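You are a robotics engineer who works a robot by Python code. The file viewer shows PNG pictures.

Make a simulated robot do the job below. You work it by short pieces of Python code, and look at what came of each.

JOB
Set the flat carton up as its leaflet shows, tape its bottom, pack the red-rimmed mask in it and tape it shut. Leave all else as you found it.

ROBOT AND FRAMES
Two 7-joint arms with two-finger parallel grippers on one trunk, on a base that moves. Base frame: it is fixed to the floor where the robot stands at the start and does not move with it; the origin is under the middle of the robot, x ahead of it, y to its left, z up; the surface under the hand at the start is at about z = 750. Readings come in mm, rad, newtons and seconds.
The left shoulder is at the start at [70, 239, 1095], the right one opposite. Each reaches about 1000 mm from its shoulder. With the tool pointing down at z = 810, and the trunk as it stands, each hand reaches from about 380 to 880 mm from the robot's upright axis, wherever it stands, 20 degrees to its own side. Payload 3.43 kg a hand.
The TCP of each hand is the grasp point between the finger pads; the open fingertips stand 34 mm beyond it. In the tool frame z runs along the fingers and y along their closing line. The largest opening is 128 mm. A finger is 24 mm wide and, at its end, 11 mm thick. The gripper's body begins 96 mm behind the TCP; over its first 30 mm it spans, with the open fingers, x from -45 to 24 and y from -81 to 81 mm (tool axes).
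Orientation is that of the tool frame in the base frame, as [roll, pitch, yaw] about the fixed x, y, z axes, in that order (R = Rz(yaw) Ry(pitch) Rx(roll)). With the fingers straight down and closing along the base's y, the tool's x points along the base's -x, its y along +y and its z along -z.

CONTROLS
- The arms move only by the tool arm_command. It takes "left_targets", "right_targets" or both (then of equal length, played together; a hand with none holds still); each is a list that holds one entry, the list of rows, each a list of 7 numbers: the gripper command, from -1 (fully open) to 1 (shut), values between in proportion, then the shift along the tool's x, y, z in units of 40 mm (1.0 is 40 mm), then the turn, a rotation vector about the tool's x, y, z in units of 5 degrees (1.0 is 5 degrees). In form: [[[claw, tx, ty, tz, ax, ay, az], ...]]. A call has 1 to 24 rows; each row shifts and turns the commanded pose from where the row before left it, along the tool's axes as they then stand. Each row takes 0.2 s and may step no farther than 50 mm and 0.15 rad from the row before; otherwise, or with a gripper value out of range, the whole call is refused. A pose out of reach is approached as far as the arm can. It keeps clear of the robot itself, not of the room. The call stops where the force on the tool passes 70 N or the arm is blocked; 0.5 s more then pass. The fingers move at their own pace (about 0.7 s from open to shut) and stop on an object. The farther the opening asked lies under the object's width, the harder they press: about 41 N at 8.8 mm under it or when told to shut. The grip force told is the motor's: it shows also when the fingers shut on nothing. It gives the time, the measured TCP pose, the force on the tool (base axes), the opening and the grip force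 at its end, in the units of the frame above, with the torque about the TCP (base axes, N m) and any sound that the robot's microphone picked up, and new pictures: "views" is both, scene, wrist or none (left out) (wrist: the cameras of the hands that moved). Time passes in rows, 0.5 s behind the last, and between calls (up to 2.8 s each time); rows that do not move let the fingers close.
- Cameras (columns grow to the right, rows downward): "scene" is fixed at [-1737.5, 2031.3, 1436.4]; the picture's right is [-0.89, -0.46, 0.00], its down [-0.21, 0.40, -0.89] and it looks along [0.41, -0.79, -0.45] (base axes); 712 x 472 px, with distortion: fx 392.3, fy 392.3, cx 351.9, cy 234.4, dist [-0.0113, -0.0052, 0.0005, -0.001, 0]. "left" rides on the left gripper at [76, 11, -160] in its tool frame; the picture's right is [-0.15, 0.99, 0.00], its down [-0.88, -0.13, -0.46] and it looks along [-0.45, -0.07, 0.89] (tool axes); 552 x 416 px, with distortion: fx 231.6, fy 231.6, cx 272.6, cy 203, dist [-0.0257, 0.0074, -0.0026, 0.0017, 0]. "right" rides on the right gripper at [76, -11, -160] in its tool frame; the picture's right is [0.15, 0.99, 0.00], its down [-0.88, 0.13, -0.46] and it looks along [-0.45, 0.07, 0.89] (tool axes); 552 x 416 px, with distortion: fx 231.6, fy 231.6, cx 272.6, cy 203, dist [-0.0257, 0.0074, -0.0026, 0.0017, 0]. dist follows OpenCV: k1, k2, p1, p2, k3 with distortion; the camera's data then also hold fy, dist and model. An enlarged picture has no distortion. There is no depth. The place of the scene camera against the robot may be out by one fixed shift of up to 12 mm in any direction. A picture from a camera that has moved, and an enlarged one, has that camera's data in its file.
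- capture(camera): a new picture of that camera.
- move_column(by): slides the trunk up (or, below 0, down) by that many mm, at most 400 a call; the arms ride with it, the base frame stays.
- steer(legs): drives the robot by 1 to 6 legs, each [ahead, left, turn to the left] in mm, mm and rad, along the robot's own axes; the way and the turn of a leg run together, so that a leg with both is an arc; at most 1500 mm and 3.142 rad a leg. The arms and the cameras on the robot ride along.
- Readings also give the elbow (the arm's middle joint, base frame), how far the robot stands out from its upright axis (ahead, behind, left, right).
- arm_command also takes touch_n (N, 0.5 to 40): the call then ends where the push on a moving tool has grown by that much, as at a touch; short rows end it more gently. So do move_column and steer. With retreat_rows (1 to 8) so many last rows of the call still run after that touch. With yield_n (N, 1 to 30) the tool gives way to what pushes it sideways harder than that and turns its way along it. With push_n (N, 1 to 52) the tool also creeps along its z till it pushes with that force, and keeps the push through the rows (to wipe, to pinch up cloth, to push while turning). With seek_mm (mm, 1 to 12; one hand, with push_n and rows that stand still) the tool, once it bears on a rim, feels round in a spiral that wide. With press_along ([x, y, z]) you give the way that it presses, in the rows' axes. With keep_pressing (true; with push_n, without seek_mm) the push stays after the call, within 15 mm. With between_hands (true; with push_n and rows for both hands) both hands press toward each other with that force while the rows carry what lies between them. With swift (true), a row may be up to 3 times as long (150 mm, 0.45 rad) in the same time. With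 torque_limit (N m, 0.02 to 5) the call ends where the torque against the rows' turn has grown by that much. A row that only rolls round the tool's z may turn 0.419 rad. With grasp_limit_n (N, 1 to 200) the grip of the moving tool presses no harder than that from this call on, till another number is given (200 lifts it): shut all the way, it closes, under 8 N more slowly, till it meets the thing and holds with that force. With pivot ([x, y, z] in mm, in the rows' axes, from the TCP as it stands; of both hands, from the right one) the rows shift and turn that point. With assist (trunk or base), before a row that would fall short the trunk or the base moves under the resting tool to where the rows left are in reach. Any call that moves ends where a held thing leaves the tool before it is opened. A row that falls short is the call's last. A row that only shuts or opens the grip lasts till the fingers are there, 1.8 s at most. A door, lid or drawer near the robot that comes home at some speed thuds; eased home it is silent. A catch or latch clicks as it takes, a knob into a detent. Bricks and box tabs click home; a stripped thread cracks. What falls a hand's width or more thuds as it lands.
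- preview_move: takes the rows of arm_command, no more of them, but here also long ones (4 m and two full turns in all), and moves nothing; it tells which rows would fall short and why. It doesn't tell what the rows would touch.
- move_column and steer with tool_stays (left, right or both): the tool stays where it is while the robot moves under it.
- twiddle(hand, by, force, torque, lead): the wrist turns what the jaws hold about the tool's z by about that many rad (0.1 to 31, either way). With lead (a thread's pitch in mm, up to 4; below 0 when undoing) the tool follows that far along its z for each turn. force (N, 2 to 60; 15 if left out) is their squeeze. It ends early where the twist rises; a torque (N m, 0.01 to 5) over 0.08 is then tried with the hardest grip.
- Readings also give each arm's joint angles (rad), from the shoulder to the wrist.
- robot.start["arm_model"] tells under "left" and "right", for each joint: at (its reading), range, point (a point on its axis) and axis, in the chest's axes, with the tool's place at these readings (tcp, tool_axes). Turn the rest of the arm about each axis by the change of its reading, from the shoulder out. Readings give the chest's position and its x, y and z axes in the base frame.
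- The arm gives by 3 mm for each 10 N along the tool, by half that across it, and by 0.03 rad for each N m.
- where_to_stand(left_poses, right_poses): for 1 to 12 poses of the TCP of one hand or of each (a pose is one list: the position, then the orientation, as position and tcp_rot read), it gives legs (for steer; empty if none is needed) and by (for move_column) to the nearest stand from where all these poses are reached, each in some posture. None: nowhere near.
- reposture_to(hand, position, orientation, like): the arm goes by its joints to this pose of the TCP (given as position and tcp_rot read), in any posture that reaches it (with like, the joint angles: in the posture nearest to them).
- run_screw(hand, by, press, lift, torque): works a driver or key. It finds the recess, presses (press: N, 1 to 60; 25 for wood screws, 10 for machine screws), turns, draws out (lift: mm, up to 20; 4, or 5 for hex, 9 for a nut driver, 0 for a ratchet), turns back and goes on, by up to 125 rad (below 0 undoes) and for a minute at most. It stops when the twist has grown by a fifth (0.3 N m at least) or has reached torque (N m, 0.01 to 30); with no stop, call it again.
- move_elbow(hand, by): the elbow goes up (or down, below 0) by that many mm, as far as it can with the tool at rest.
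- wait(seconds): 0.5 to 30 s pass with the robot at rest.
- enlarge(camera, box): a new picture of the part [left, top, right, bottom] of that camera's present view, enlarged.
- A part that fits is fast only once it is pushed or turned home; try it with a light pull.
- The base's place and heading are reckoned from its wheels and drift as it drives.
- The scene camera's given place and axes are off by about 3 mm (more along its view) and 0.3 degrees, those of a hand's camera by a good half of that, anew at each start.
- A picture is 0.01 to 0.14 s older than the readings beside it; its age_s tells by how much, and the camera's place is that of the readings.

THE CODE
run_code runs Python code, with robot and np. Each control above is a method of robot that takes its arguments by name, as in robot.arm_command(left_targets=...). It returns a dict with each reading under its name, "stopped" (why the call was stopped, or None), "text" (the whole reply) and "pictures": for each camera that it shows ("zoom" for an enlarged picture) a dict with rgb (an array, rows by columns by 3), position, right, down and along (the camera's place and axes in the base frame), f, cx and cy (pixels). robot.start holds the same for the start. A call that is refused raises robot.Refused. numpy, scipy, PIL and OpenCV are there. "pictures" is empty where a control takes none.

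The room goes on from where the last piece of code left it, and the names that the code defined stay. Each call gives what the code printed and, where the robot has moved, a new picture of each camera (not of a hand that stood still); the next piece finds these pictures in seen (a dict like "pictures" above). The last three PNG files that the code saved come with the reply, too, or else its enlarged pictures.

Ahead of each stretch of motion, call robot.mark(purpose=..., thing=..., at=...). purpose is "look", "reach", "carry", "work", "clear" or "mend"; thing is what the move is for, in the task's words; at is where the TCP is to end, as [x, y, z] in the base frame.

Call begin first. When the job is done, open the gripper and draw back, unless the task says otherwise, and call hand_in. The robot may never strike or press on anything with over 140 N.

Request:
begin()

```text
The code runs in /workdir/runs/start0.
clock: 0.0
left_position: [519.8, 514.4, 954.7]
left_tcp_rot: [-3.139, -0.003, -3.141]
left_contact_force: [0.8, 0.5, -0.5]
left_torque: [0.02, 0.03, -0.04]
left_gripper_width: 127.8
left_finger_force: 0.0
left_joint angles: [1.173, 1.222, -0.77, 1.801, 1.529, -2.011, 0.515]
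left_elbow: [232.9, 634.2, 1046.7]
right_position: [693.3, 29.6, 973.0]
right_tcp_rot: [-3.14, -0.002, -3.141]
right_contact_force: [0.0, 0.4, -0.1]
right_torque: [-0.02, -0.01, -0.02]
right_gripper_width: 127.9
right_finger_force: 0.0
right_joint angles: [1.689, 0.087, -1.438, 1.131, -1.525, 1.749, -2.087]
right_elbow: [495.3, -244.7, 1150.8]
trunk travel left (down, up): [-575.0, 365.0]
robot x, y, heading: [0.4, -2.0, -0.003]
stands out: [746.0, 299.0, 717.0, 320.0]
chest position: [4.8, 2.2, 1094.6]
chest axes: [[1.0, 0.0, -0.0042], [0.0, 1.0, -0.0021], [0.0042, 0.0021, 1.0]]
at 0 s; pictures: scene, right, left
```

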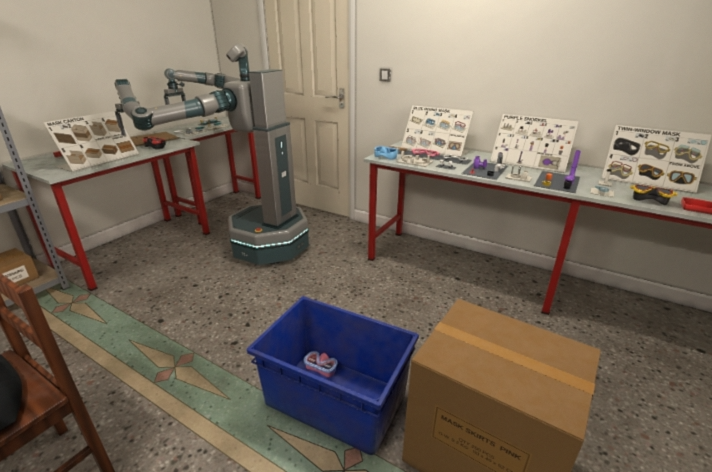

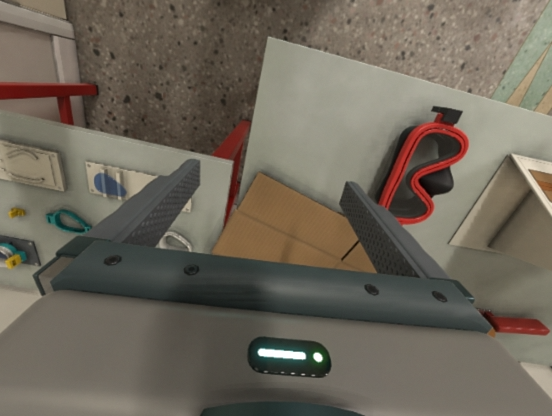

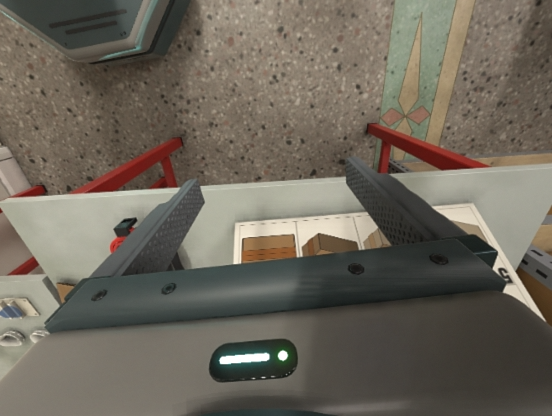

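```python
import json
print(robot.start.keys())
for k,v in robot.start.items():
    if k not in('pictures',): print(k, v)
for c,p in robot.start['pictures'].items():
    print(c,{k:(v if k!='rgb' else v.shape) for k,v in p.items()})
r=robot.enlarge(camera='scene',box=[30,90,160,190])
r=robot.enlarge(camera='scene',box=[110,90,250,190])
r=robot.enlarge(camera='scene',box=[0,30,330,300])
```

```text
dict_keys(['stopped', 'text', 'clock', 'left_position', 'left_tcp_rot', 'left_contact_force', 'left_torque', 'left_gripper_width', 'left_finger_force', 'left_joint angles', 'left_elbow', 'right_position', 'right_tcp_rot', 'right_contact_force', 'right_torque', 'right_gripper_width', 'right_finger_force', 'right_joint angles', 'right_elbow', 'trunk travel left (down, up)', 'robot x, y, heading', 'stands out', 'chest position', 'chest axes', 'pictures', 'arm_model'])
stopped None
text clock: 0.0
left_position: [519.8, 514.4, 954.7]
left_tcp_rot: [-3.139, -0.003, -3.141]
left_contact_force: [0.8, 0.5, -0.5]
left_torque: [0.02, 0.03, -0.04]
left_gripper_width: 127.8
left_finger_force: 0.0
left_joint angles: [1.173, 1.222, -0.77, 1.801, 1.529, -2.011, 0.515]
left_elbow: [232.9, 634.2, 1046.7]
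right_position: [693.3, 29.6, 973.0]
right_tcp_rot: [-3.14, -0.002, -3.141]
right_contact_force: [0.0, 0.4, -0.1]
right_torque: [-0.02, -0.01, -0.02]
right_gripper_width: 127.9
right_finger_force: 0.0
right_joint angles: [1.689, 0.087, -1.438, 1.131, -1.525, 1.749, -2.087]
right_elbow: [495.3, -244.7, 1150.8]
trunk travel left (down, up): [-575.0, 365.0]
robot x, y, heading: [0.4, -2.0, -0.003]
stands out: [746.0, 299.0, 717.0, 320.0]
chest position: [4.8, 2.2, 1094.6]
chest axes: [[1.0, 0.0, -0.0042], [0.0, 1.0, -0.0021], [0.0042, 0.0021, 1.0]]
clock 0.0
left_position [519.8, 514.4, 954.7]
left_tcp_rot [-3.139, -0.003, -3.141]
left_contact_force [0.8, 0.5, -0.5]
left_torque [0.02, 0.03, -0.04]
left_gripper_width 127.8
left_finger_force 0.0
left_joint angles [1.173, 1.222, -0.77, 1.801, 1.529, -2.011, 0.515]
left_elbow [232.9, 634.2, 1046.7]
right_position [693.3, 29.6, 973.0]
right_tcp_rot [-3.14, -0.002, -3.141]
right_contact_force [0.0, 0.4, -0.1]
right_torque [-0.02, -0.01, -0.02]
right_gripper_width 127.9
right_finger_force 0.0
right_joint angles [1.689, 0.087, -1.438, 1.131, -1.525, 1.749, -2.087]
right_elbow [495.3, -244.7, 1150.8]
trunk travel left (down, up) [-575.0, 365.0]
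robot x, y, heading [0.4, -2.0, -0.003]
stands out [746.0, 299.0, 717.0, 320.0]
chest position [4.8, 2.2, 1094.6]
chest axes [[1.0, 0.0, -0.0042], [0.0, 1.0, -0.0021], [0.0042, 0.0021, 1.0]]
arm_model {'left': {'at': [1.17251, 1.22191, -0.76952, 1.80031, 1.52908, -2.01079, 0.51487], 'range': [[-1.15192, 2.96706], [-0.40143, 2.56563], [-2.56563, 2.56563], [0.03491, 2.51327], [-2.86234, 2.86234], [-2.00713, 2.00713], [-3.00197, 3.00197]], 'point': [[65.4, 161.0, 1.0], [65.4, 237.2, 1.1], [106.0, 358.0, -15.5], [229.3, 632.1, -40.8], [330.4, 612.1, 4.5], [510.0, 510.0, 103.0], [510.4, 510.1, 48.0]], 'axis': [[0.0, -1.0, -0.0021], [0.3839, -0.0019, 0.9234], [-0.3156, -0.94, 0.1293], [0.3561, -0.2437, -0.9021], [-0.7846, 0.4463, -0.4303], [-0.4922, -0.8705, -0.0055], [-0.0069, -0.0024, 1.0]], 'slides': [False, False, False, False, False, False, False], 'tcp': [511.6, 510.5, -133.0], 'tool_axes': [[-1.0, -0.0002, -0.0069], [-0.0002, 1.0, 0.0023], [0.0069, 0.0024, -1.0]]}, 'right': {'at': [1.69, 0.08779, -1.43833, 1.1301, -1.52524, 1.74812, -2.08689], 'range': [[-1.15192, 2.96706], [-0.40143, 2.56563], [-2.56563, 2.56563], [0.03491, 2.51327], [-2.86234, 2.86234], [-2.00713, 2.00713], [-3.00197, 3.00197]], 'point': [[65.4, -165.6, 0.3], [65.4, -241.7, 0.1], [192.4, -253.0, 15.9], [491.2, -247.2, 57.3], [571.6, -171.4, 78.6], [682.6, 24.4, 120.3], [683.0, 24.5, 65.3]], 'axis': [[0.0, -1.0, -0.0021], [0.1232, 0.0021, -0.9924], [0.9886, -0.088, 0.1225], [-0.1336, -0.1336, 0.982], [0.485, 0.8553, 0.1823], [-0.8695, 0.494, -0.0047], [0.0071, 0.0028, -1.0]], 'slides': [False, False, False, False, False, False, False], 'tcp': [684.3, 25.1, -115.7], 'tool_axes': [[-1.0, 0.0006, -0.0071], [0.0005, 1.0, 0.0028], [0.0071, 0.0028, -1.0]]}}
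scene {'position': array([-1737.5,  2031.3,  1436.4]), 'right': array([-0.8888, -0.4584,  0.    ]), 'down': array([-0.2076,  0.4025, -0.8916]), 'along': array([ 0.4087, -0.7924, -0.4528]), 'f': 392.3, 'cx': 351.9, 'cy': 234.4, 'fy': 392.3, 'dist': array([-0.0113, -0.0052,  0.0005, -0.001 ,  0.    ]), 'model': 'radial', 'age_s': 0.072, 'rgb': (472, 712, 3)}
right {'position': array([ 616.2,   18.3, 1132.3]), 'right': array([-1.467e-01,  9.892e-01, -8.000e-04]), 'down': array([0.8811, 0.1311, 0.4543]), 'along': array([ 0.4495,  0.0659, -0.8908]), 'f': 231.6, 'cx': 272.6, 'cy': 203.0, 'fy': 231.6, 'dist': array([-0.0257,  0.0074, -0.0026,  0.0017,  0.    ]), 'model': 'radial', 'age_s': 0.073, 'rgb': (416, 552, 3)}
left {'position': array([ 444.1,  526. , 1113.9]), 'right': array([1.455e-01, 9.894e-01, 1.000e-04]), 'down': array([ 0.8807, -0.1295,  0.4556]), 'along': array([ 0.4508, -0.0661, -0.8902]), 'f': 231.6, 'cx': 272.6, 'cy': 203.0, 'fy': 231.6, 'dist': array([-0.0257,  0.0074, -0.0026,  0.0017,  0.    ]), 'model': 'radial', 'age_s': 0.084, 'rgb': (416, 552, 3)}
at 0 s; pictures: 002_zoom.png, 003_zoom.png, 004_zoom.png
```

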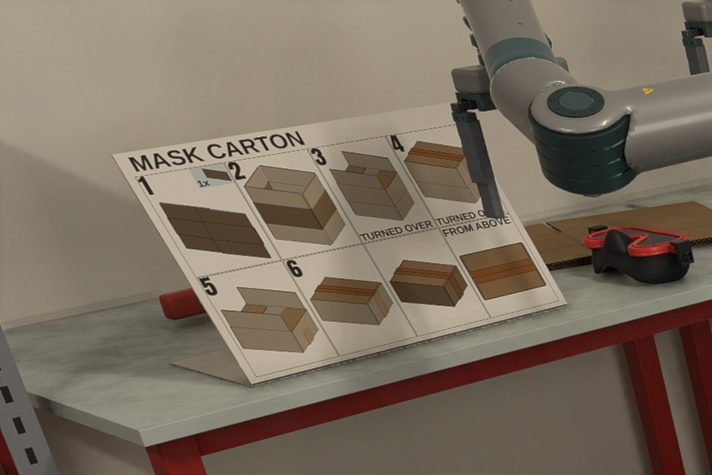

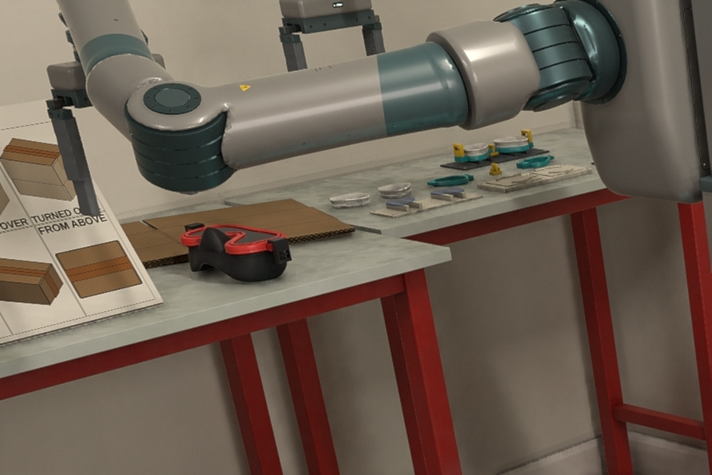

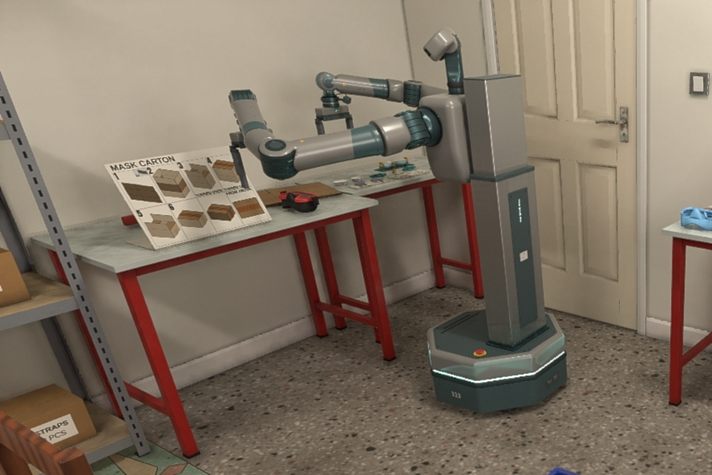

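```python
r=robot.enlarge(camera='scene',box=[48,112,98,147])
r=robot.enlarge(camera='scene',box=[85,108,135,143])
r=robot.enlarge(camera='scene',box=[62,133,137,173])
```

```text
at 0 s; pictures: 005_zoom.png, 006_zoom.png, 007_zoom.png
```

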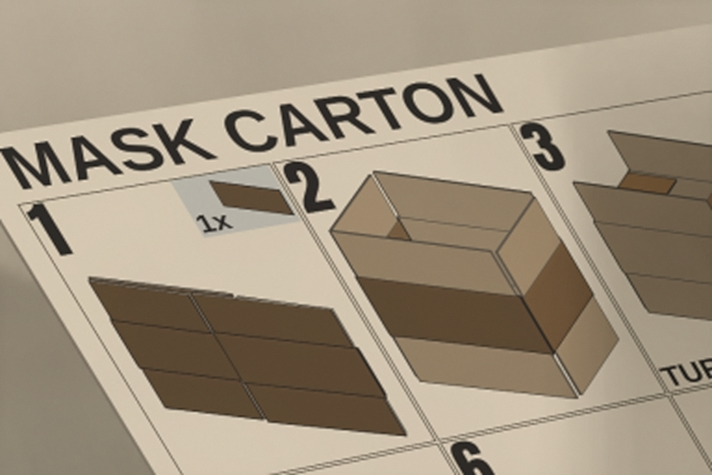

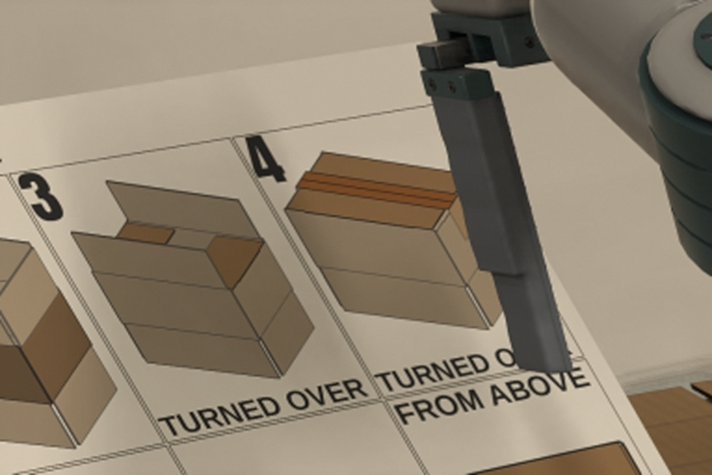

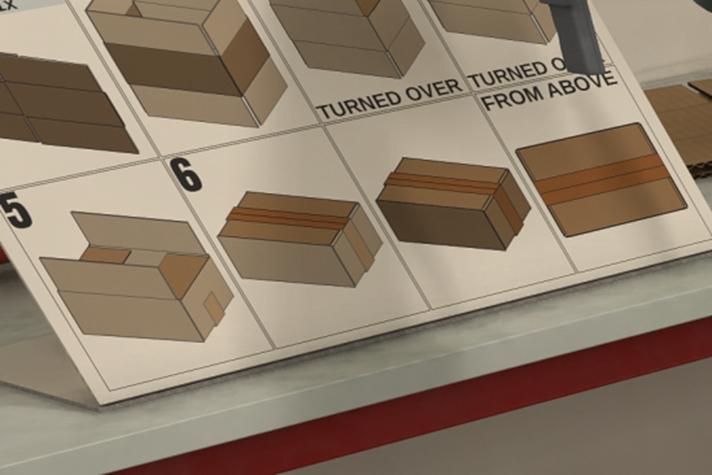

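```python
r=robot.enlarge(camera='right',box=[190,90,480,310])
r=robot.enlarge(camera='right',box=[400,130,552,380])
r=robot.enlarge(camera='left',box=[200,150,552,330])
```

```text
at 0 s; pictures: 008_zoom.png, 009_zoom.png, 010_zoom.png
```

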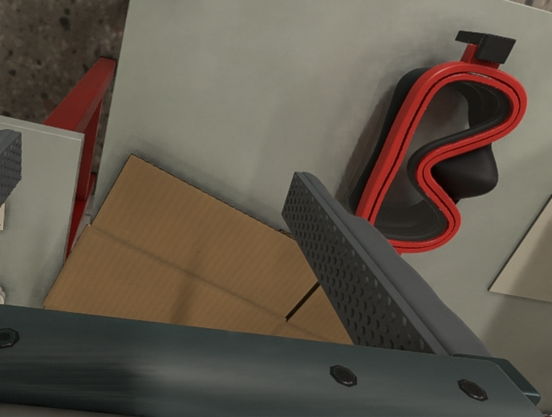

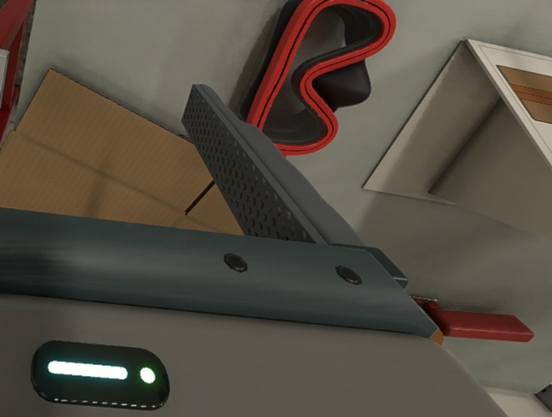

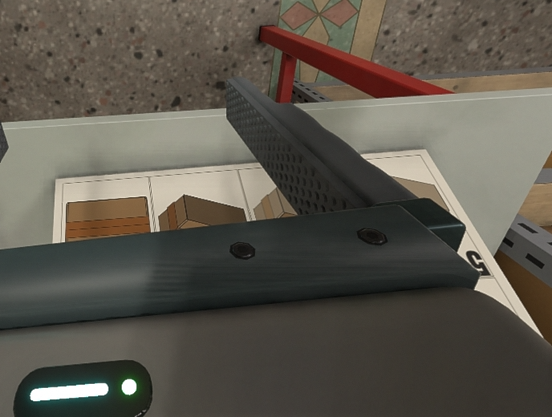

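```python
import cv2
from scipy.spatial.transform import Rotation as Rot
from PIL import Image
np.set_printoptions(precision=1,suppress=True,linewidth=150)
def ray(p,u,v):
    K=np.array([[p['f'],0,p['cx']],[0,p.get('fy',p['f']),p['cy']],[0,0,1.]])
    d=p.get('dist',None)
    if d is None: d=np.zeros(5)
    x,y=cv2.undistortPoints(np.array([[[u,v]]],float),K,np.array(d,float))[0,0]
    r=x*np.array(p['right'])+y*np.array(p['down'])+np.array(p['along'])
    return np.array(p['position'],float), r/np.linalg.norm(r)
def bp(p,u,v,z=750):
    o,r=ray(p,u,v); return o+r*(z-o[2])/r[2]
def proj(p,X):
    X=np.atleast_2d(np.array(X,float))-np.array(p['position'])
    c=np.stack([X@p['right'],X@p['down'],X@p['along']],1)
    K=np.array([[p['f'],0,p['cx']],[0,p.get('fy',p['f']),p['cy']],[0,0,1.]])
    d=p.get('dist',None)
    if d is None: d=np.zeros(5)
    return cv2.projectPoints(c,np.zeros(3),np.zeros(3),K,np.array(d,float))[0][:,0]
def tri(obs):
    A=np.zeros((3,3));b=np.zeros(3);rs=[]
    for p,u,v in obs:
        o,r=ray(p,u,v);M=np.eye(3)-np.outer(r,r);A+=M;b+=M@o;rs.append((o,M))
    X=np.linalg.solve(A,b)
    return X,[round(float(np.linalg.norm(M@(X-o))),1) for o,M in rs]
P0=robot.start['pictures']
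R0=P0['right'];L0=P0['left'];S0=P0['scene']
for n,uv in dict(tablecorner=(268,37),tableedge=(550,115),tableside=(245,170),c1=(258,173),c2=(238,207),c3=(212,255),c_slot=(342,259),mask1=(447,112),mask2=(405,222),leaf1=(449,245),leaf2=(512,153),handle=(545,325),handle2=(492,320),t2c=(232,160),t2e=(0,112)).items():
    print(n,bp(R0,*uv))
for n,uv in dict(tc=(0,200),te=(552,163),lf1=(235,222),lf2=(472,204)).items():
    print(n,bp(L0,*uv))
z=robot.enlarge(camera='scene',box=[0,30,330,300])['pictures']['zoom']
print({k:v for k,v in z.items() if k!='rgb'})
for n,uv in dict(tc=(378,201),tl=(118,267),tb=(30,237),c1=(341,192),c2=(319,182),lf1=(155,249),lf2=(272,220),t2=(440,172)).items():
    print(n,bp(z,*uv))
```

```text
tablecorner [558.9   2.8 750. ]
tableedge [592.8 455.1 750. ]
tableside [752.8 -10.  750. ]
c1 [755.   12.9 750. ]
c2 [827.  -16.3 750. ]
c3 [949.6 -61.7 750. ]
c_slot [919.7 211.8 750. ]
mask1 [612.6 291.6 750. ]
mask2 [812.7 307.4 750. ]
leaf1 [852.8 421.4 750. ]
leaf2 [656.9 433.  750. ]
handle [1061.7  801.9  750. ]
handle2 [1061.9  652.1  750. ]
t2c [738.4 -33.5 750. ]
t2e [ 714.7 -403.8  750. ]
tc [552.4  12.3 750. ]
te [623.7 964.8 750. ]
lf1 [657.3 424.5 750. ]
lf2 [683.2 851.8 750. ]
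{'position': array([-1737.5,  2031.3,  1436.4]), 'right': array([-0.9, -0.5,  0. ]), 'down': array([-0.2,  0.4, -0.9]), 'along': array([ 0.4, -0.8, -0.5]), 'f': 678.2, 'cx': 641.4, 'cy': 360.2, 'age_s': 0.072}
tc [524.9  33.2 750. ]
tl [ 596.7 1004.8  750. ]
tb [1207.1  963.9  750. ]
c1 [792.3 -10.6 750. ]
c2 [1044.7 -105.4  750. ]
lf1 [680.7 845.6 750. ]
lf2 [654.7 431.1 750. ]
t2 [ 703.  -535.3  750. ]
at 0 s; pictures: 011_zoom.png
```

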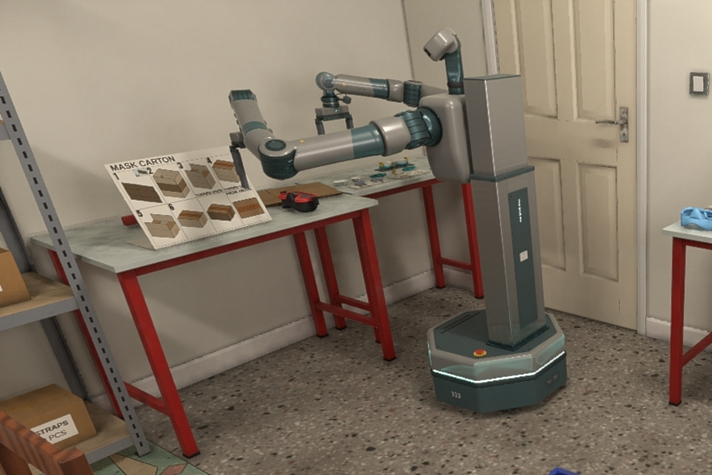

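```python
from scipy.spatial.transform import Slerp
ST=dict(robot.start)
GR={'left':-1.0,'right':-1.0}
def upd(r,show=True):
    for k,v in r.items():
        if k not in('pictures','text'): ST[k]=v
    if show: status()
    return r
def status():
    print('t',ST.get('clock'),'stopped',ST.get('stopped'))
    for h in('left','right'):
        print(h[0],np.array(ST[h+'_position']),'rot',[round(x,3) for x in ST[h+'_tcp_rot']],'F',np.array(ST[h+'_contact_force']),'T',ST[h+'_torque'],'w',ST[h+'_gripper_width'],'gf',ST[h+'_finger_force'])
def pose(h):
    return np.array(ST[h+'_position'],float),Rot.from_euler('xyz',ST[h+'_tcp_rot']).as_matrix()
def Rx(d):return Rot.from_euler('x',d,degrees=True).as_matrix()
def Ry(d):return Rot.from_euler('y',d,degrees=True).as_matrix()
def Rz(d):return Rot.from_euler('z',d,degrees=True).as_matrix()
DOWN=np.diag([-1.,1,-1])
def g_of(w): return float(np.clip(1-w/64.,-1,1))
def dense(h,wps,step=45,ang=0.135,start=None):
    """wps: list of (pos,R,grip[,nrows]); None keeps. returns list of (p,R,g)"""
    p,R=start if start is not None else pose(h); g=GR[h]; out=[]
    for w in wps:
        p2=p if w[0] is None else np.array(w[0],float); R2=R if w[1] is None else w[1]; g2=g if (len(w)<3 or w[2] is None) else w[2]
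        rv=Rot.from_matrix(R.T@R2).as_rotvec()
        n=max(1,int(np.ceil(np.linalg.norm(p2-p)/step-1e-6)),int(np.ceil(np.linalg.norm(rv)/ang-1e-6)))
        if len(w)>3: n=max(n,w[3])
        for i in range(1,n+1):
            s=i/n; out.append((p+(p2-p)*s,R@Rot.from_rotvec(rv*s).as_matrix(),g2))
        p,R,g=p2,R2,g2
    return out
def torows(h,seq,start=None):
    p,R=start if start is not None else pose(h); rows=[]
    for p2,R2,g in seq:
        rows.append([float(g)]+list(map(float,R.T@(p2-p)/40))+list(map(float,np.degrees(Rot.from_matrix(R.T@R2).as_rotvec())/5)))
        p,R=p2,R2
    return rows
def resample(h,seq,n):
    p,R=pose(h); full=[(p,R,GR[h])]+seq; m=len(seq); out=[]
    for i in range(1,n+1):
        t=i*m/n; k=min(int(np.ceil(t-1e-9)),m); s=t-(k-1)
        a,b=full[k-1],full[k]
        out.append((a[0]+(b[0]-a[0])*s,a[1]@Rot.from_rotvec(Rot.from_matrix(a[1].T@b[1]).as_rotvec()*s).as_matrix(),b[2]))
    return out
def mkrows(left=None,right=None,step=45,ang=0.135,sync=True):
    seqs={h:dense(h,w,step,ang) for h,w in(('left',left),('right',right)) if w is not None}
    n=max(len(s) for s in seqs.values())
    for h in seqs:
        if len(seqs[h])<n:
            seqs[h]=resample(h,seqs[h],n) if sync else seqs[h]+[seqs[h][-1]]*(n-len(seqs[h]))
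    return {h:torows(h,s) for h,s in seqs.items()},n
def go(left=None,right=None,step=45,ang=0.135,sync=True,views='none',show=True,**kw):
    rows,n=mkrows(left,right,step,ang,sync)
    nc=int(np.ceil(n/24)); per=int(np.ceil(n/nc))
    for i in range(0,n,per):
        a={h+'_targets':[r[i:i+per]] for h,r in rows.items()}
        if views!='none' and i+per>=n: a['views']=views
        r=robot.arm_command(**a,**kw); upd(r,False)
        for h in rows: GR[h]=rows[h][i:i+per][-1][0]
        if r['stopped']: break
    if show:
        status()
        keys=('clock','left_','right_','trunk travel','robot x','stands out','chest ')
        ex=[l for l in r['text'].split('\n') if not l.startswith(keys)]
        if ex: print('\n'.join(ex))
    return r
def prev(left=None,right=None,step=45,ang=0.135):
    a={}
    for h,w in(('left',left),('right',right)):
        if w is not None: a[h]=torows(h,dense(h,w,1e5,1.0))
    n=max(len(v) for v in a.values())
    a={h+'_targets':[v+[[v[-1][0],0,0,0,0,0,0]]*(n-len(v))] for h,v in a.items()}
    r=robot.preview_move(**a); print(r['text']); return r
Rl=Ry(-15)@DOWN
print(Rl[:,2])
prev(left=[([740,560,1200],Rl)],right=[([760,90,1200],Rl)])
```

```text
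[ 0.3  0.  -1. ]
right hand would fall short: row 1 (row 1: the arm is stretched; short by 24.0 mm and 0.017 rad; the last pose is in reach with the trunk moved by 50.0 mm; with assist the robot looks for a place from which the rows are in reach)
at 0 s; pictures: scene
```

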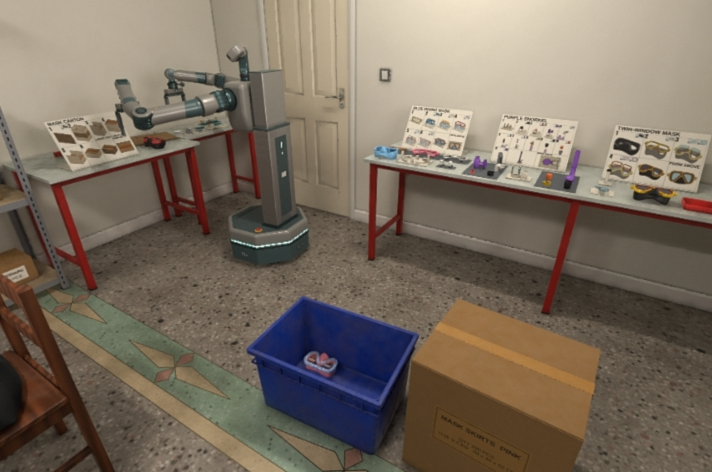

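```python
Rl=Ry(-15)@DOWN
L=[([560,510,1090],Ry(-5)@DOWN),([810,470,1150],Rl)];Rr=[([740,50,1130],Rl)]
r=prev(left=L,right=Rr)
if 'short' not in r['text']:
    robot.mark(purpose='look',thing='flat carton and tape dispenser',at=[810,470,1150])
    r=go(left=L,right=Rr)
```

```text
every row is in reach
t 4.2 stopped None
l [ 811.7  473.2 1152.2] rot [3.141, 0.263, 3.139] F [-0.2  0.2  0. ] T [-0.02, -0.01, 0.0] w 127.8 gf 0.1
r [ 738.7   46.8 1131.4] rot [3.137, 0.259, 3.139] F [ 0.5  0.  -0.2] T [0.02, 0.0, 0.0] w 127.9 gf 0.0
left joints allow a turn about the tool's z of: [0.0, 0.0]
right joints allow a turn about the tool's z of: [5.236, -0.698]
at 4 s; pictures: scene, right, left
```

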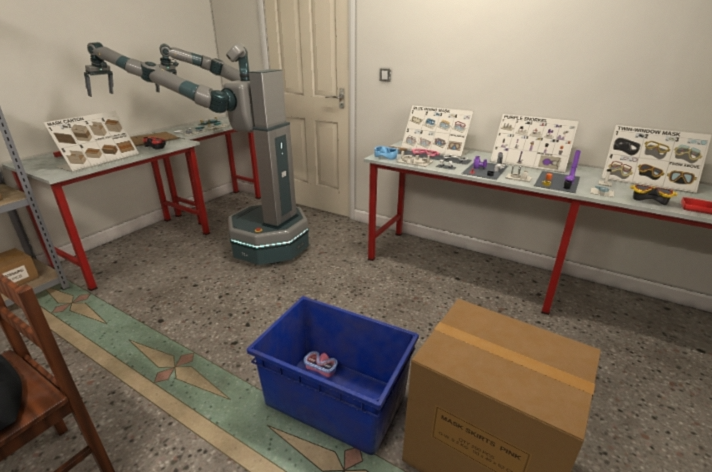

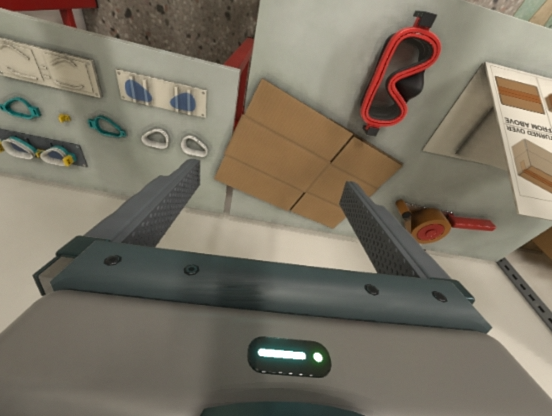

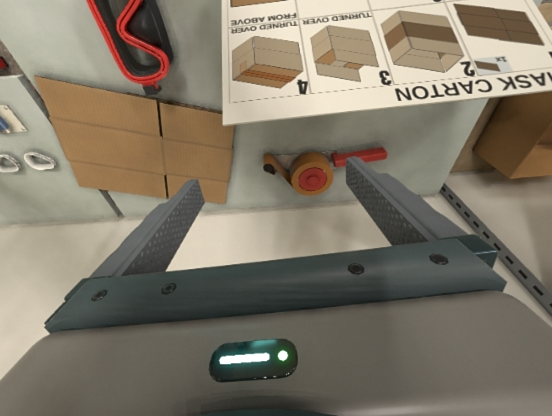

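```python
R1=seen['right'];L1=seen['left']
def zoom(cam,box):
    return robot.enlarge(camera=cam,box=[int(b) for b in box])['pictures']['zoom']
ZL1=zoom('left',[255,115,395,220])
ZR1=zoom('right',[200,65,420,240])
ZL2=zoom('left',[20,50,250,220])
```

```text
at 4 s; pictures: 017_zoom.png, 018_zoom.png, 019_zoom.png
```

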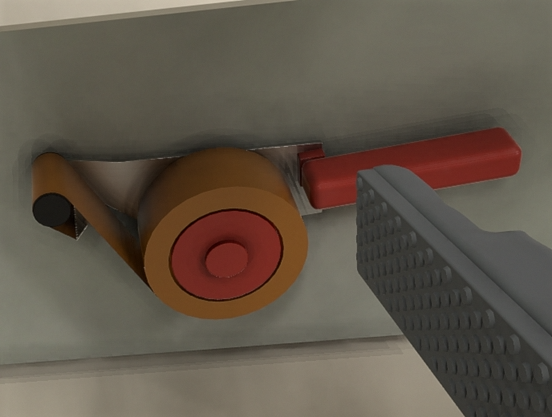

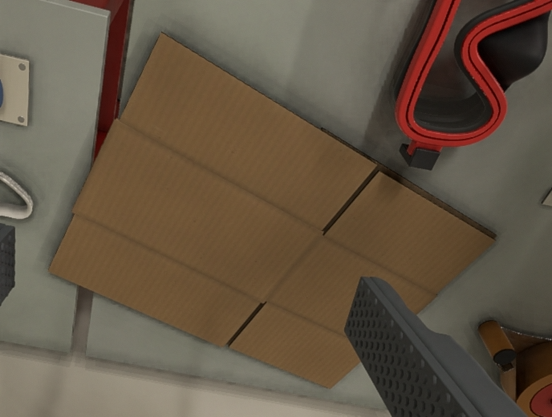

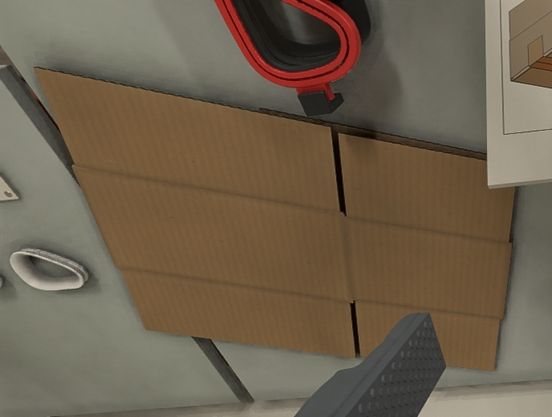

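```python
ZR2=zoom('right',[385,175,505,265])
ZL3=zoom('left',[220,0,400,125])
ZR3=zoom('right',[330,0,470,145])
```

```text
at 4 s; pictures: 020_zoom.png, 021_zoom.png, 022_zoom.png
```

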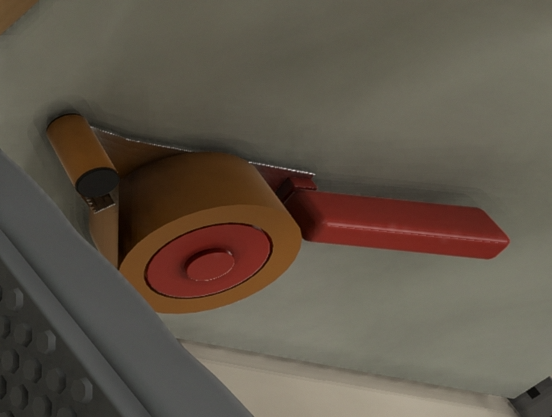

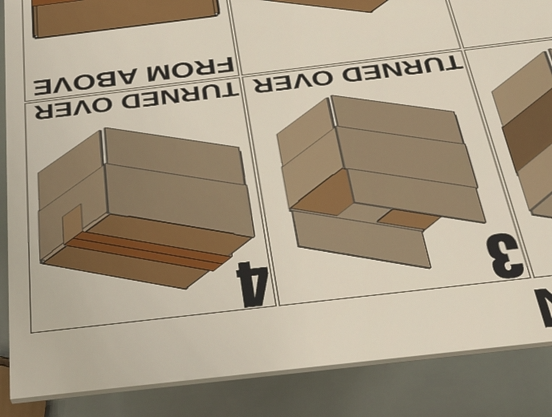

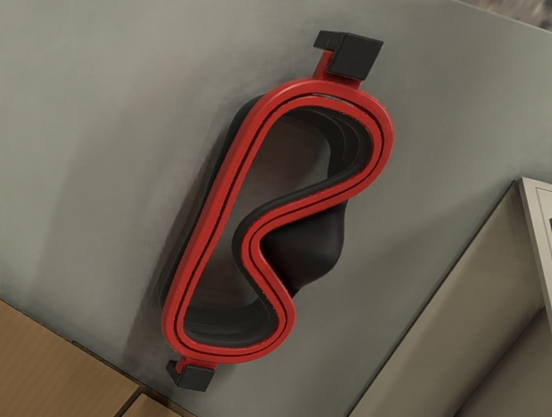

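```python
pts=dict(A=((163,32),(35,67)),Acr=((118,118),(73,165)),Bcr=((73,213),(118,267)),B=((49,270),(146,329)),s1o=((380,168),(335,128)),s1i=((324,232),(343,213)),s2i=((263,303),(353,301)),s2o=((229,346),(357,357)),C=((332,388),(495,369)))
for n,(a,b) in pts.items():
    X,e=tri([(ZR1,*a),(ZL2,*b)]); print(n,X,e,bp(ZR1,*a,757),bp(ZL2,*b,757))
print('D',bp(ZR1,495,240,757),'Dcr',bp(ZL2,512,243,757),'Ccr',bp(ZL2,503,319,757))
print('table back',bp(ZR1,88,357),bp(ZR1,400,400),bp(ZL2,252,403),bp(ZL2,552,385), bp(L1,440,192))
print('table side',bp(ZR1,133,0),bp(ZR1,93,290))
print('t2',bp(ZR1,109,10),bp(ZR1,79,285),bp(ZR1,70,353))
g=dict(hub=((227,259),(210,266)),roller=((52,209),(96,181)),hend1=((520,150),(509,240)),hend2=((517,174),(496,257)))
for n,(a,b) in g.items():
    print(n,*tri([(ZL1,*a),(ZR2,*b)]))
print('leaflet top corner',tri([(L1,223,124),(R1,521,214)]))
print('leaf base',bp(R1,422,150),bp(R1,486,62))
```

```text
A [747.1  14.  762.2] [0.8, 0.8] [749.3  13.7 757. ] [746.8   9.7 757. ]
Acr [825.2 -19.3 762.4] [0.5, 0.5] [827.9 -20.  757. ] [826.1 -24.3 757. ]
Bcr [932.4 -60.6 761.1] [1.3, 1.3] [936.4 -61.8 757. ] [932.9 -64.  757. ]
B [1011.5  -87.8  762.6] [0.4, 0.4] [1016.3  -89.3  757. ] [1014.4  -93.5  757. ]
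s1o [833.  235.6 762.7] [1.9, 1.9] [837.4 237.8 757. ] [832.6 233.5 757. ]
s1i [911.9 204.4 762.4] [1.1, 1.1] [916.3 206.2 757. ] [912.9 202.  757. ]
s2i [1017.9  164.   760.3] [1.9, 1.9] [1022.9  164.8  757. ] [1017.7  163.   757. ]
s2o [1091.2  136.4  766.9] [0.5, 0.5] [1099.7  138.4  757. ] [1099.4  129.5  757. ]
C [1154.2  293.4  754.5] [1.4, 1.4] [1153.5  292.4  757. ] [1150.3  294.8  757. ]
D [896.5 388.3 757. ] Dcr [974.9 363.9 757. ] Ccr [1072.9  326.9  757. ]
table back [1159.1  -42.6  750. ] [1168.1  397.1  750. ] [1158.1  -51.2  750. ] [1198.8  360.4  750. ] [1230.2  960.7  750. ]
table side [730.9 -13.9 750. ] [1043.   -38.9  750. ]
t2 [741.1 -33.4 750. ] [1038.2  -55.8  750. ] [1155.7  -66.7  750. ]
hub [1073.3  555.4  805. ] [1.6, 1.6]
roller [1016.8  446.8  801.7] [1.3, 1.3]
hend1 [1031.7  744.2  789. ] [1.5, 1.5]
hend2 [1045.7  743.6  792.9] [0.5, 0.5]
leaflet top corner (array([ 805.4,  419.7, 1016.6]), [1.4, 1.4])
leaf base [850.8 417.2 750. ] [659. 432. 750.]
at 4 s; pictures: none, as the robot has not moved
```

```python
Z=zoom('scene',[128,126,184,156])
Z=zoom('right',[320,112,410,178])
Z=zoom('left',[115,80,235,135])
```

```text
at 4 s; pictures: 023_zoom.png, 024_zoom.png, 025_zoom.png
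```

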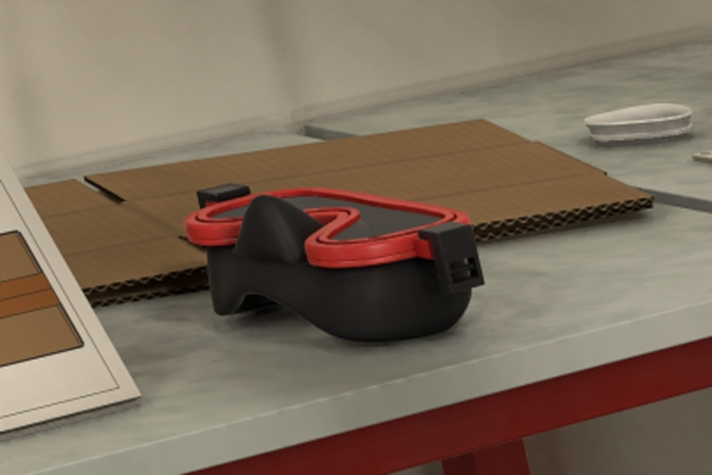

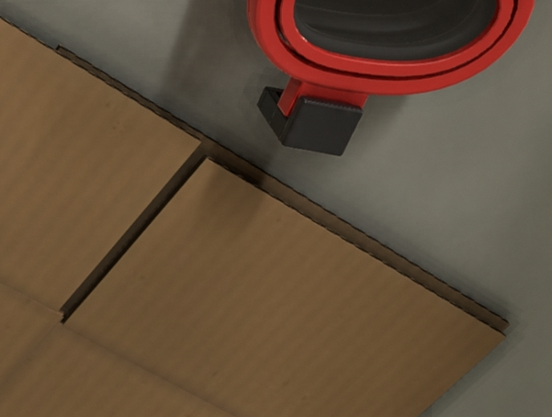

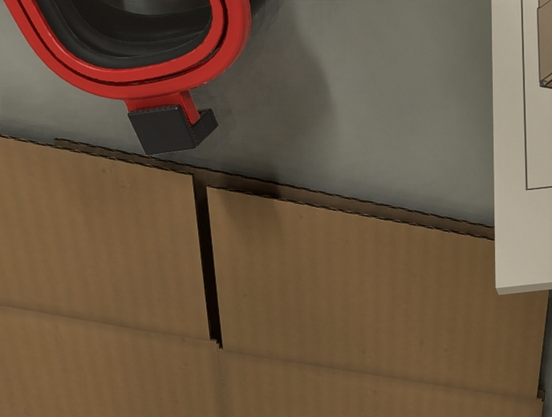

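```python
ZL4=zoom('left',[255,145,301,185])
ZR4=zoom('right',[388,192,434,242])
ZS=zoom('scene',[130,150,330,283])
for uv in [(190,0),(170,50),(85,63),(30,25)]: print('base',bp(L0,*uv,200),bp(L0,*uv,100))
print('legs',bp(L0,178,143,0),bp(L0,371,128,0),bp(R0,245,123,0),bp(R0,96,90,0))
```

```text
base [173.8 306.6 200. ] [144.2 282.6 100. ]
base [289.7 201.2 200. ] [272.8 165.7 100. ]
base [ 280.4 -103.1  200. ] [ 262.5 -171.9  100. ]
base [ 155.6 -227.6  200. ] [ 124.  -310.1  100. ]
legs [623.   40.9   0. ] [687.9 952.4   0. ] [791.7 -87.3   0. ] [ 746.5 -761.2    0. ]
at 4 s; pictures: 026_zoom.png, 027_zoom.png, 028_zoom.png
```

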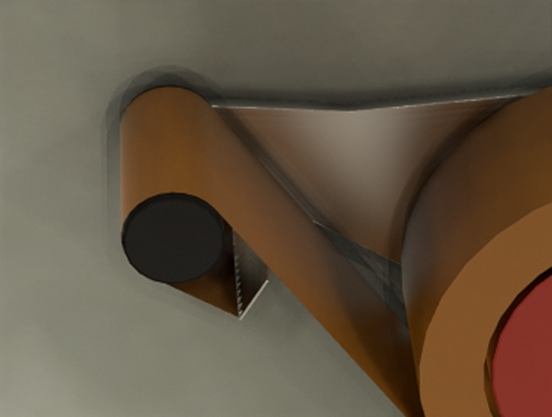

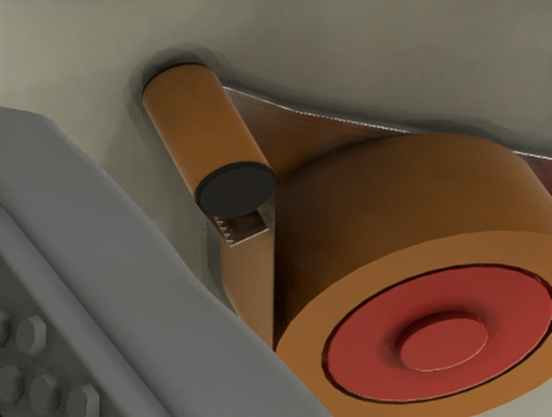

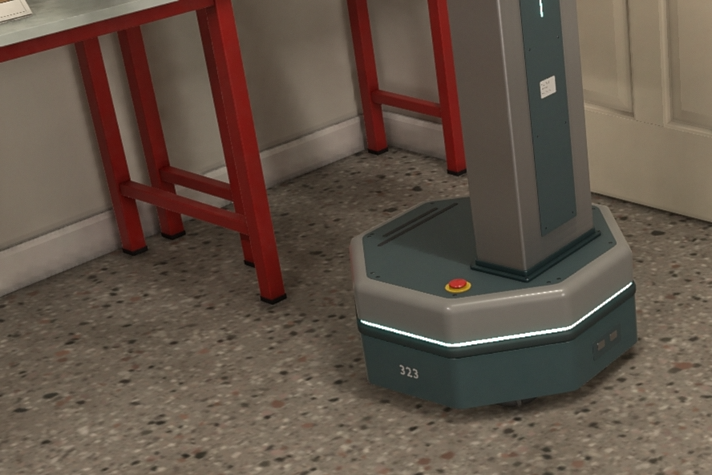

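```python
print('roller top',*tri([(ZL4,173,238),(ZR4,235,190)]))
print('blade tip',*tri([(ZL4,240,319),(ZR4,232,247)]))
print('blade root',*tri([(ZL4,269,281),(ZR4,268,230)]))
print('hub',*tri([(ZL1,227,259),(ZR4,444,343)]))
for n,uv in dict(rl=(122,238),rr=(224,238),rt=(173,193),rb=(173,283),blade=(240,319),root=(269,281)).items(): print(n,bp(ZL4,*uv,802))
print('roller bottom', bp(ZL4,168,85,752), bp(ZL4,120,125,752))
print('plate',bp(ZL4,212,105,752),bp(ZL4,350,110,752),bp(ZL4,515,96,752),bp(ZL4,315,222,752),bp(ZL1,322,144,752),bp(ZL1,322,212,752))
print('roll',bp(ZL1,144,258,800),bp(ZL1,308,245,800),bp(ZL1,228,185,800),bp(ZL1,222,319,800))
for z in (780,785,790,795):
    print(z,'handle top L',bp(ZL1,314,180,z),bp(ZL1,316,208,z),bp(ZL1,520,150,z),bp(ZL1,518,174,z))
    print(z,'handle top R',bp(ZR2,325,221,z),bp(ZR2,303,239,z),bp(ZR2,509,240,z),bp(ZR2,495,258,z))
print('handle low near edge',tri([(ZL1,503,128),(ZR2,482,209)]),tri([(ZL1,305,161),(ZR2,306,192)]))
print('leaflet top-left', bp(L1,552,93,1016))
```

```text
roller top [1016.5  446.5  803.4] [1.5, 1.5]
blade tip [1041.8  459.   804. ] [1.3, 1.3]
blade root [1032.8  467.4  802.9] [1.4, 1.4]
hub [1073.1  555.3  805.3] [1.5, 1.5]
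rl [1013.6  434.7  802. ]
rr [1017.7  458.7  802. ]
rt [1003.3  448.6  802. ]
rb [1028.3  444.7  802. ]
blade [1041.6  459.2  802. ]
root [1031.7  467.7  802. ]
roller bottom [1003.5  448.6  752. ] [1012.8  434.8  752. ]
plate [1011.   458.6  752. ] [1018.2  492.8  752. ] [1021.1  534.5  752. ] [1049.9  480.2  752. ] [1027.5  629.   752. ] [1082.6  631.3  752. ]
roll [1064.9  501.3  800. ] [1073.  610.  800.] [1017.4  558.4  800. ] [1127.9  551.2  800. ]
780 handle top L [1036.2  617.4  780. ] [1058.5  619.5  780. ] [1035.9  748.8  780. ] [1054.3  750.9  780. ]
780 handle top R [1045.6  630.4  780. ] [1064.   627.9  780. ] [1041.3  758.5  780. ] [1058.9  763.3  780. ]
785 handle top L [1032.9  616.1  785. ] [1054.9  618.2  785. ] [1032.6  746.2  785. ] [1050.7  748.3  785. ]
785 handle top R [1041.2  624.3  785. ] [1059.4  621.8  785. ] [1037.   751.1  785. ] [1054.4  755.8  785. ]
790 handle top L [1029.5  614.8  790. ] [1051.4  616.9  790. ] [1029.2  743.6  790. ] [1047.2  745.7  790. ]
790 handle top R [1036.9  618.2  790. ] [1054.9  615.7  790. ] [1032.7  743.6  790. ] [1049.9  748.3  790. ]
795 handle top L [1026.2  613.5  795. ] [1047.8  615.5  795. ] [1025.9  741.   795. ] [1043.7  743.   795. ]
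795 handle top R [1032.6  612.1  795. ] [1050.4  609.6  795. ] [1028.4  736.2  795. ] [1045.5  740.8  795. ]
handle low near edge (array([1030.7,  743.8,  762.3]), [1.4, 1.4]) (array([1030.3,  613.9,  768.5]), [1.8, 1.8])
leaflet top-left [ 829.   806.9 1016. ]
at 4 s; pictures: none, as the robot has not moved
```

```python
from scipy.optimize import least_squares
AM=robot.start['arm_model']
def fk(h,q):
    m=AM[h]; T=np.eye(4); pts=[]
    for i in range(7):
        p=np.array(m['point'][i]);a=np.array(m['axis'][i]);a=a/np.linalg.norm(a)
        pts.append(T[:3,:3]@p+T[:3,3])
        R=Rot.from_rotvec(a*(q[i]-m['at'][i])).as_matrix()
        M=np.eye(4);M[:3,:3]=R;M[:3,3]=p-R@p;T=T@M
    return T[:3,:3]@np.array(m['tcp'])+T[:3,3],T[:3,:3]@np.array(m['tool_axes']).T,np.array(pts)
def chest_now(): return np.array(ST['chest position']),np.array(ST['chest axes']).T
def chest_at(x,y,hd,z): 
    R=Rz(hd); return np.array([x,y,z])+R@np.array([4.4,4.2,0]),R
def ik(h,p,R,ch,q0,w=3.0,elb=None):
    cp,cR=ch; pl=cR.T@(np.array(p)-cp);Rl=cR.T@R; rg=np.array(AM[h]['range']); q0=np.array(q0,float)
    def f(q):
        a,b,pts=fk(h,q)
        e=[*(a-pl),*(Rot.from_matrix(b.T@Rl).as_rotvec()*300),*((q-q0)*w)]
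        if elb is not None: e.append(0.05*((cR@pts[3]+cp)[2]-elb))
        return e
    s=least_squares(f,np.clip(q0,rg[:,0]+1e-3,rg[:,1]-1e-3),bounds=(rg[:,0],rg[:,1]),max_nfev=60)
    a,b,pts=fk(h,s.x)
    return s.x,np.linalg.norm(a-pl),np.degrees(np.linalg.norm(Rot.from_matrix(b.T@Rl).as_rotvec())),pts@cR.T+cp
for h in('left','right'):
    a,b,pts=fk(h,ST[h+'_joint angles']);cp,cR=chest_now()
    print(h,ST[h+'_joint angles'],cR@a+cp,ST[h+'_position'],cR@pts[3]+cp,ST[h+'_elbow'])
LEAF=np.array([[657,428,750],[683,848,750],[831,838,1017],[805,418,1017.]])
_g=np.array([LEAF[0]*(1-a)*(1-b)+LEAF[1]*a*(1-b)+LEAF[2]*a*b+LEAF[3]*(1-a)*b for a in np.linspace(0,1,30) for b in np.linspace(0,1,22)])
def segd(a,b,G=_g):
    d=b-a;t=np.clip((G-a)@d/(d@d),0,1);return np.linalg.norm(G-a-t[:,None]*d,axis=1).min()
def armclear(pts,tcp): return round(segd(pts[1],pts[3])),round(segd(pts[3],pts[5])),round(segd(pts[5],np.array(tcp,float)))
def toolR(z,x):
    z=np.array(z,float);z/=np.linalg.norm(z);x=np.array(x,float);x=x-z*(x@z);x/=np.linalg.norm(x);return np.stack([x,np.cross(z,x),z],1)
eL=np.array([0.362,0.932,0]);eA=np.array([0.932,-0.362,0]);EZ=np.array([0,0,1.])
print(ST['chest position'],ST['trunk travel left (down, up)'])
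for st in [(300,280,-10,1295),(330,300,-15,1295),(330,250,0,1295),(360,330,-15,1345)]:
    ch=chest_at(*st);print(st)
    for n,h,p,R in [('P3','left',[1028,357,786],toolR(-EZ,eL)),('P3top','left',[900,30,1010],toolR(-EZ,eL)),('gun','left',[1042,645,787],toolR(-EZ,[0,1,0])),('gun2','left',[1042,645,787],toolR(-EZ,[0,-1,0])),('P1','right',[875,-52,786],toolR(-EZ,-eL)),('P1l','right',[865,-80,785],toolR(-EZ+eL,-eL))]:
        q,e,ea,pts=ik(h,p,R,ch,ST[h+'_joint angles'])
        print('  ',n,np.round(q,2).tolist(),round(e,1),round(ea,1),'elb',pts[3],armclear(pts,p))
```

```text
left [1.974, 0.374, -1.524, 0.154, 1.494, -1.709, -0.223] [ 806.8  470.4 1156.9] [811.7, 473.2, 1152.2] [ 449.   364.7 1257.8] [447.4, 366.0, 1256.9]
right [1.922, -0.012, -1.408, 0.916, -1.597, 1.747, -2.208] [ 733.8   45.1 1135.1] [738.7, 46.8, 1131.4] [ 471.9 -203.  1246.9] [468.3, -202.7, 1250.2]
[6.3, 1.5, 1094.9] [-575.0, 365.0]
(300, 280, -10, 1295)
   P3 [1.22, 0.41, -1.72, 1.08, 1.42, -1.18, -1.04] 0.0 0.0 elb [ 810.2  578.3 1155.8] (139, 118, 231)
   P3top [1.5, -0.11, -1.61, 1.12, 1.53, -1.51, -0.54] 0.0 0.0 elb [ 812.3  355.8 1267.9] (258, 259, 399)
   gun [1.18, 0.8, -1.66, 1.01, 1.53, -1.12, -1.16] 0.0 0.0 elb [ 752.1  734.9 1171.9] (171, 106, 223)
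   gun2 [1.15, 0.38, -1.43, 0.03, 1.59, -1.29, 1.37] 41.2 5.9 elb [ 803.7  565.8 1133.3] (117, 103, 275)
   P1 [1.64, 0.38, -2.57, 1.66, -1.84, 0.6, -3.0] 25.3 9.0 elb [ 701.2 -178.  1295.3] (634, 445, 445)
   P1l [1.47, 0.66, -2.57, 1.32, -2.78, -0.55, -2.33] 0.1 0.0 elb [ 623.8 -271.4 1235.5] (666, 656, 530)
(330, 300, -15, 1295)
   P3 [1.23, 0.55, -1.76, 1.3, 1.38, -1.15, -0.86] 0.0 0.0 elb [ 857.7  611.4 1165.5] (154, 142, 231)
   P3top [1.51, -0.02, -1.62, 1.27, 1.53, -1.51, -0.39] 0.0 0.0 elb [ 861.6  365.1 1269.1] (258, 264, 399)
   gun [1.19, 0.98, -1.75, 1.27, 1.51, -1.04, -0.98] 0.0 0.0 elb [ 783.6  778.9 1195. ] (183, 126, 223)
   gun2 [1.11, 0.45, -1.41, 0.03, 1.61, -1.34, 1.37] 70.1 10.3 elb [ 849.1  575.3 1124.4] (113, 112, 302)
   P1 [1.64, 0.34, -2.57, 1.68, -1.87, 0.6, -3.0] 25.7 9.1 elb [ 701.  -174.1 1296.2] (624, 443, 443)
   P1l [1.48, 0.61, -2.57, 1.31, -2.83, -0.58, -2.31] 0.1 0.0 elb [ 620.8 -263.4 1234.4] (651, 656, 530)
(330, 250, 0, 1295)
   P3 [1.23, 0.25, -1.73, 1.04, 1.4, -1.2, -1.1] 0.0 0.0 elb [ 796.7  567.6 1150.4] (135, 110, 231)
   P3top [1.5, -0.25, -1.62, 1.13, 1.53, -1.51, -0.56] 0.0 0.0 elb [ 805.9  354.  1268. ] (259, 259, 399)
   gun [1.19, 0.62, -1.65, 0.93, 1.5, -1.16, -1.24] 0.0 0.0 elb [ 741.1  714.5 1160.8] (166, 97, 223)
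   gun2 [1.17, 0.23, -1.47, 0.03, 1.55, -1.27, 1.36] 33.1 4.8 elb [ 792.8  558.7 1136.2] (121, 101, 266)
   P1 [1.64, 0.6, -2.57, 1.79, -1.85, 0.64, -3.0] 9.4 3.3 elb [ 763.8 -215.8 1295.6] (624, 463, 463)
   P1l [1.49, 0.94, -2.57, 1.59, -2.69, -0.38, -2.52] 0.1 0.0 elb [ 663.4 -323.3 1246.4] (637, 656, 530)
(360, 330, -15, 1345)
   P3 [1.17, 0.48, -1.79, 1.28, 1.32, -1.09, -0.78] 0.0 0.0 elb [ 882.3  614.6 1185.5] (181, 165, 231)
   P3top [1.44, -0.1, -1.66, 1.22, 1.48, -1.45, -0.35] 0.0 0.0 elb [ 875.5  364.5 1288.5] (281, 286, 399)
   gun [1.13, 0.94, -1.79, 1.32, 1.44, -0.95, -0.86] 0.0 0.0 elb [ 815.   797.1 1222.1] (206, 148, 223)
   gun2 [1.02, 0.4, -1.4, 0.03, 1.62, -1.27, 1.41] 77.0 11.0 elb [ 865.1  586.6 1141.1] (134, 133, 306)
   P1 [1.54, 0.4, -2.57, 1.64, -1.98, 0.58, -3.0] 23.2 8.4 elb [ 713.7 -166.6 1304.9] (613, 444, 444)
   P1l [1.36, 0.63, -2.57, 1.2, -2.78, -0.64, -2.43] 0.1 0.0 elb [ 635.9 -236.4 1245.1] (634, 654, 530)
at 4 s; pictures: none, as the robot has not moved
```

```python
print('leg',bp(ZS,273,300,0),tri([(ZS,273,298),(L0,176,143)]))
robot.mark(purpose='reach',thing='flat carton',at=[811,473,1152])
r=upd(robot.move_column(by=200,tool_stays='both'));print(ST['left_elbow'],ST['right_elbow'],ST['chest position'])
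th=np.radians(-22);V=np.array([[np.sin(th),-(1-np.cos(th))],[1-np.cos(th),np.sin(th)]])/th
al=np.linalg.solve(V,np.array([315,292.]));print(al)
if not r['stopped']:
    r=upd(robot.steer(legs=[[float(al[0]),float(al[1]),float(th)]],tool_stays='both'));print(r['text'])
```

```text
leg [610.8  52.7   0. ] (array([624.5,  34.1,  -3.8]), [4.9, 4.9])
t 7.0 stopped None
l [ 811.8  473.5 1152.2] rot [-3.14, 0.261, 3.139] F [-0.1  0.3 -0.1] T [0.01, 0.02, 0.01] w 127.8 gf 0.1
r [ 738.6   47.1 1131.3] rot [3.137, 0.259, 3.139] F [0.6 0.3 0.8] T [-0.01, -0.02, 0.01] w 127.9 gf 0.0
[446.2, 376.0, 1254.8] [471.7, -200.5, 1246.3] [5.6, 0.7, 1096.4]
[255.1 348.9]
t 16.2 stopped None
l [ 806.4  469.7 1151. ] rot [3.14, 0.267, -3.136] F [-0.7  0.8  0.4] T [0.02, -0.03, -0.01] w 127.8 gf 0.0
r [ 736.2   47.2 1132. ] rot [3.139, 0.263, 3.14] F [0.2 0.  0.1] T [-0.02, -0.02, -0.04] w 127.9 gf 0.1
clock: 16.2
left_position: [806.4, 469.7, 1151.0]
left_tcp_rot: [3.14, 0.267, -3.136]
left_contact_force: [-0.7, 0.8, 0.4]
left_torque: [0.02, -0.03, -0.01]
left_gripper_width: 127.8
left_finger_force: 0.0
left_joint angles: [2.182, 1.121, -1.288, 2.251, 2.066, -2.014, 1.609]
left_elbow: [764.0, 769.9, 1223.7]
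right_position: [736.2, 47.2, 1132.0]
right_tcp_rot: [3.139, 0.263, 3.14]
right_contact_force: [0.2, 0.0, 0.1]
right_torque: [-0.02, -0.02, -0.04]
right_gripper_width: 127.9
right_finger_force: 0.1
right_joint angles: [1.922, 0.476, -1.185, 2.026, -1.29, 1.812, -1.892]
right_elbow: [564.7, -252.4, 1241.0]
trunk travel left (down, up): [-573.0, 367.0]
robot x, y, heading: [307.9, 286.0, -0.382]
stands out: [530.0, 299.0, 688.0, 485.0]
chest position: [317.1, 289.6, 1092.2]
chest axes: [[0.9288, -0.3706, -0.003], [0.3706, 0.9288, -0.0011], [0.0032, -0.0001, 1.0]]
at 16 s; pictures: scene, left
```

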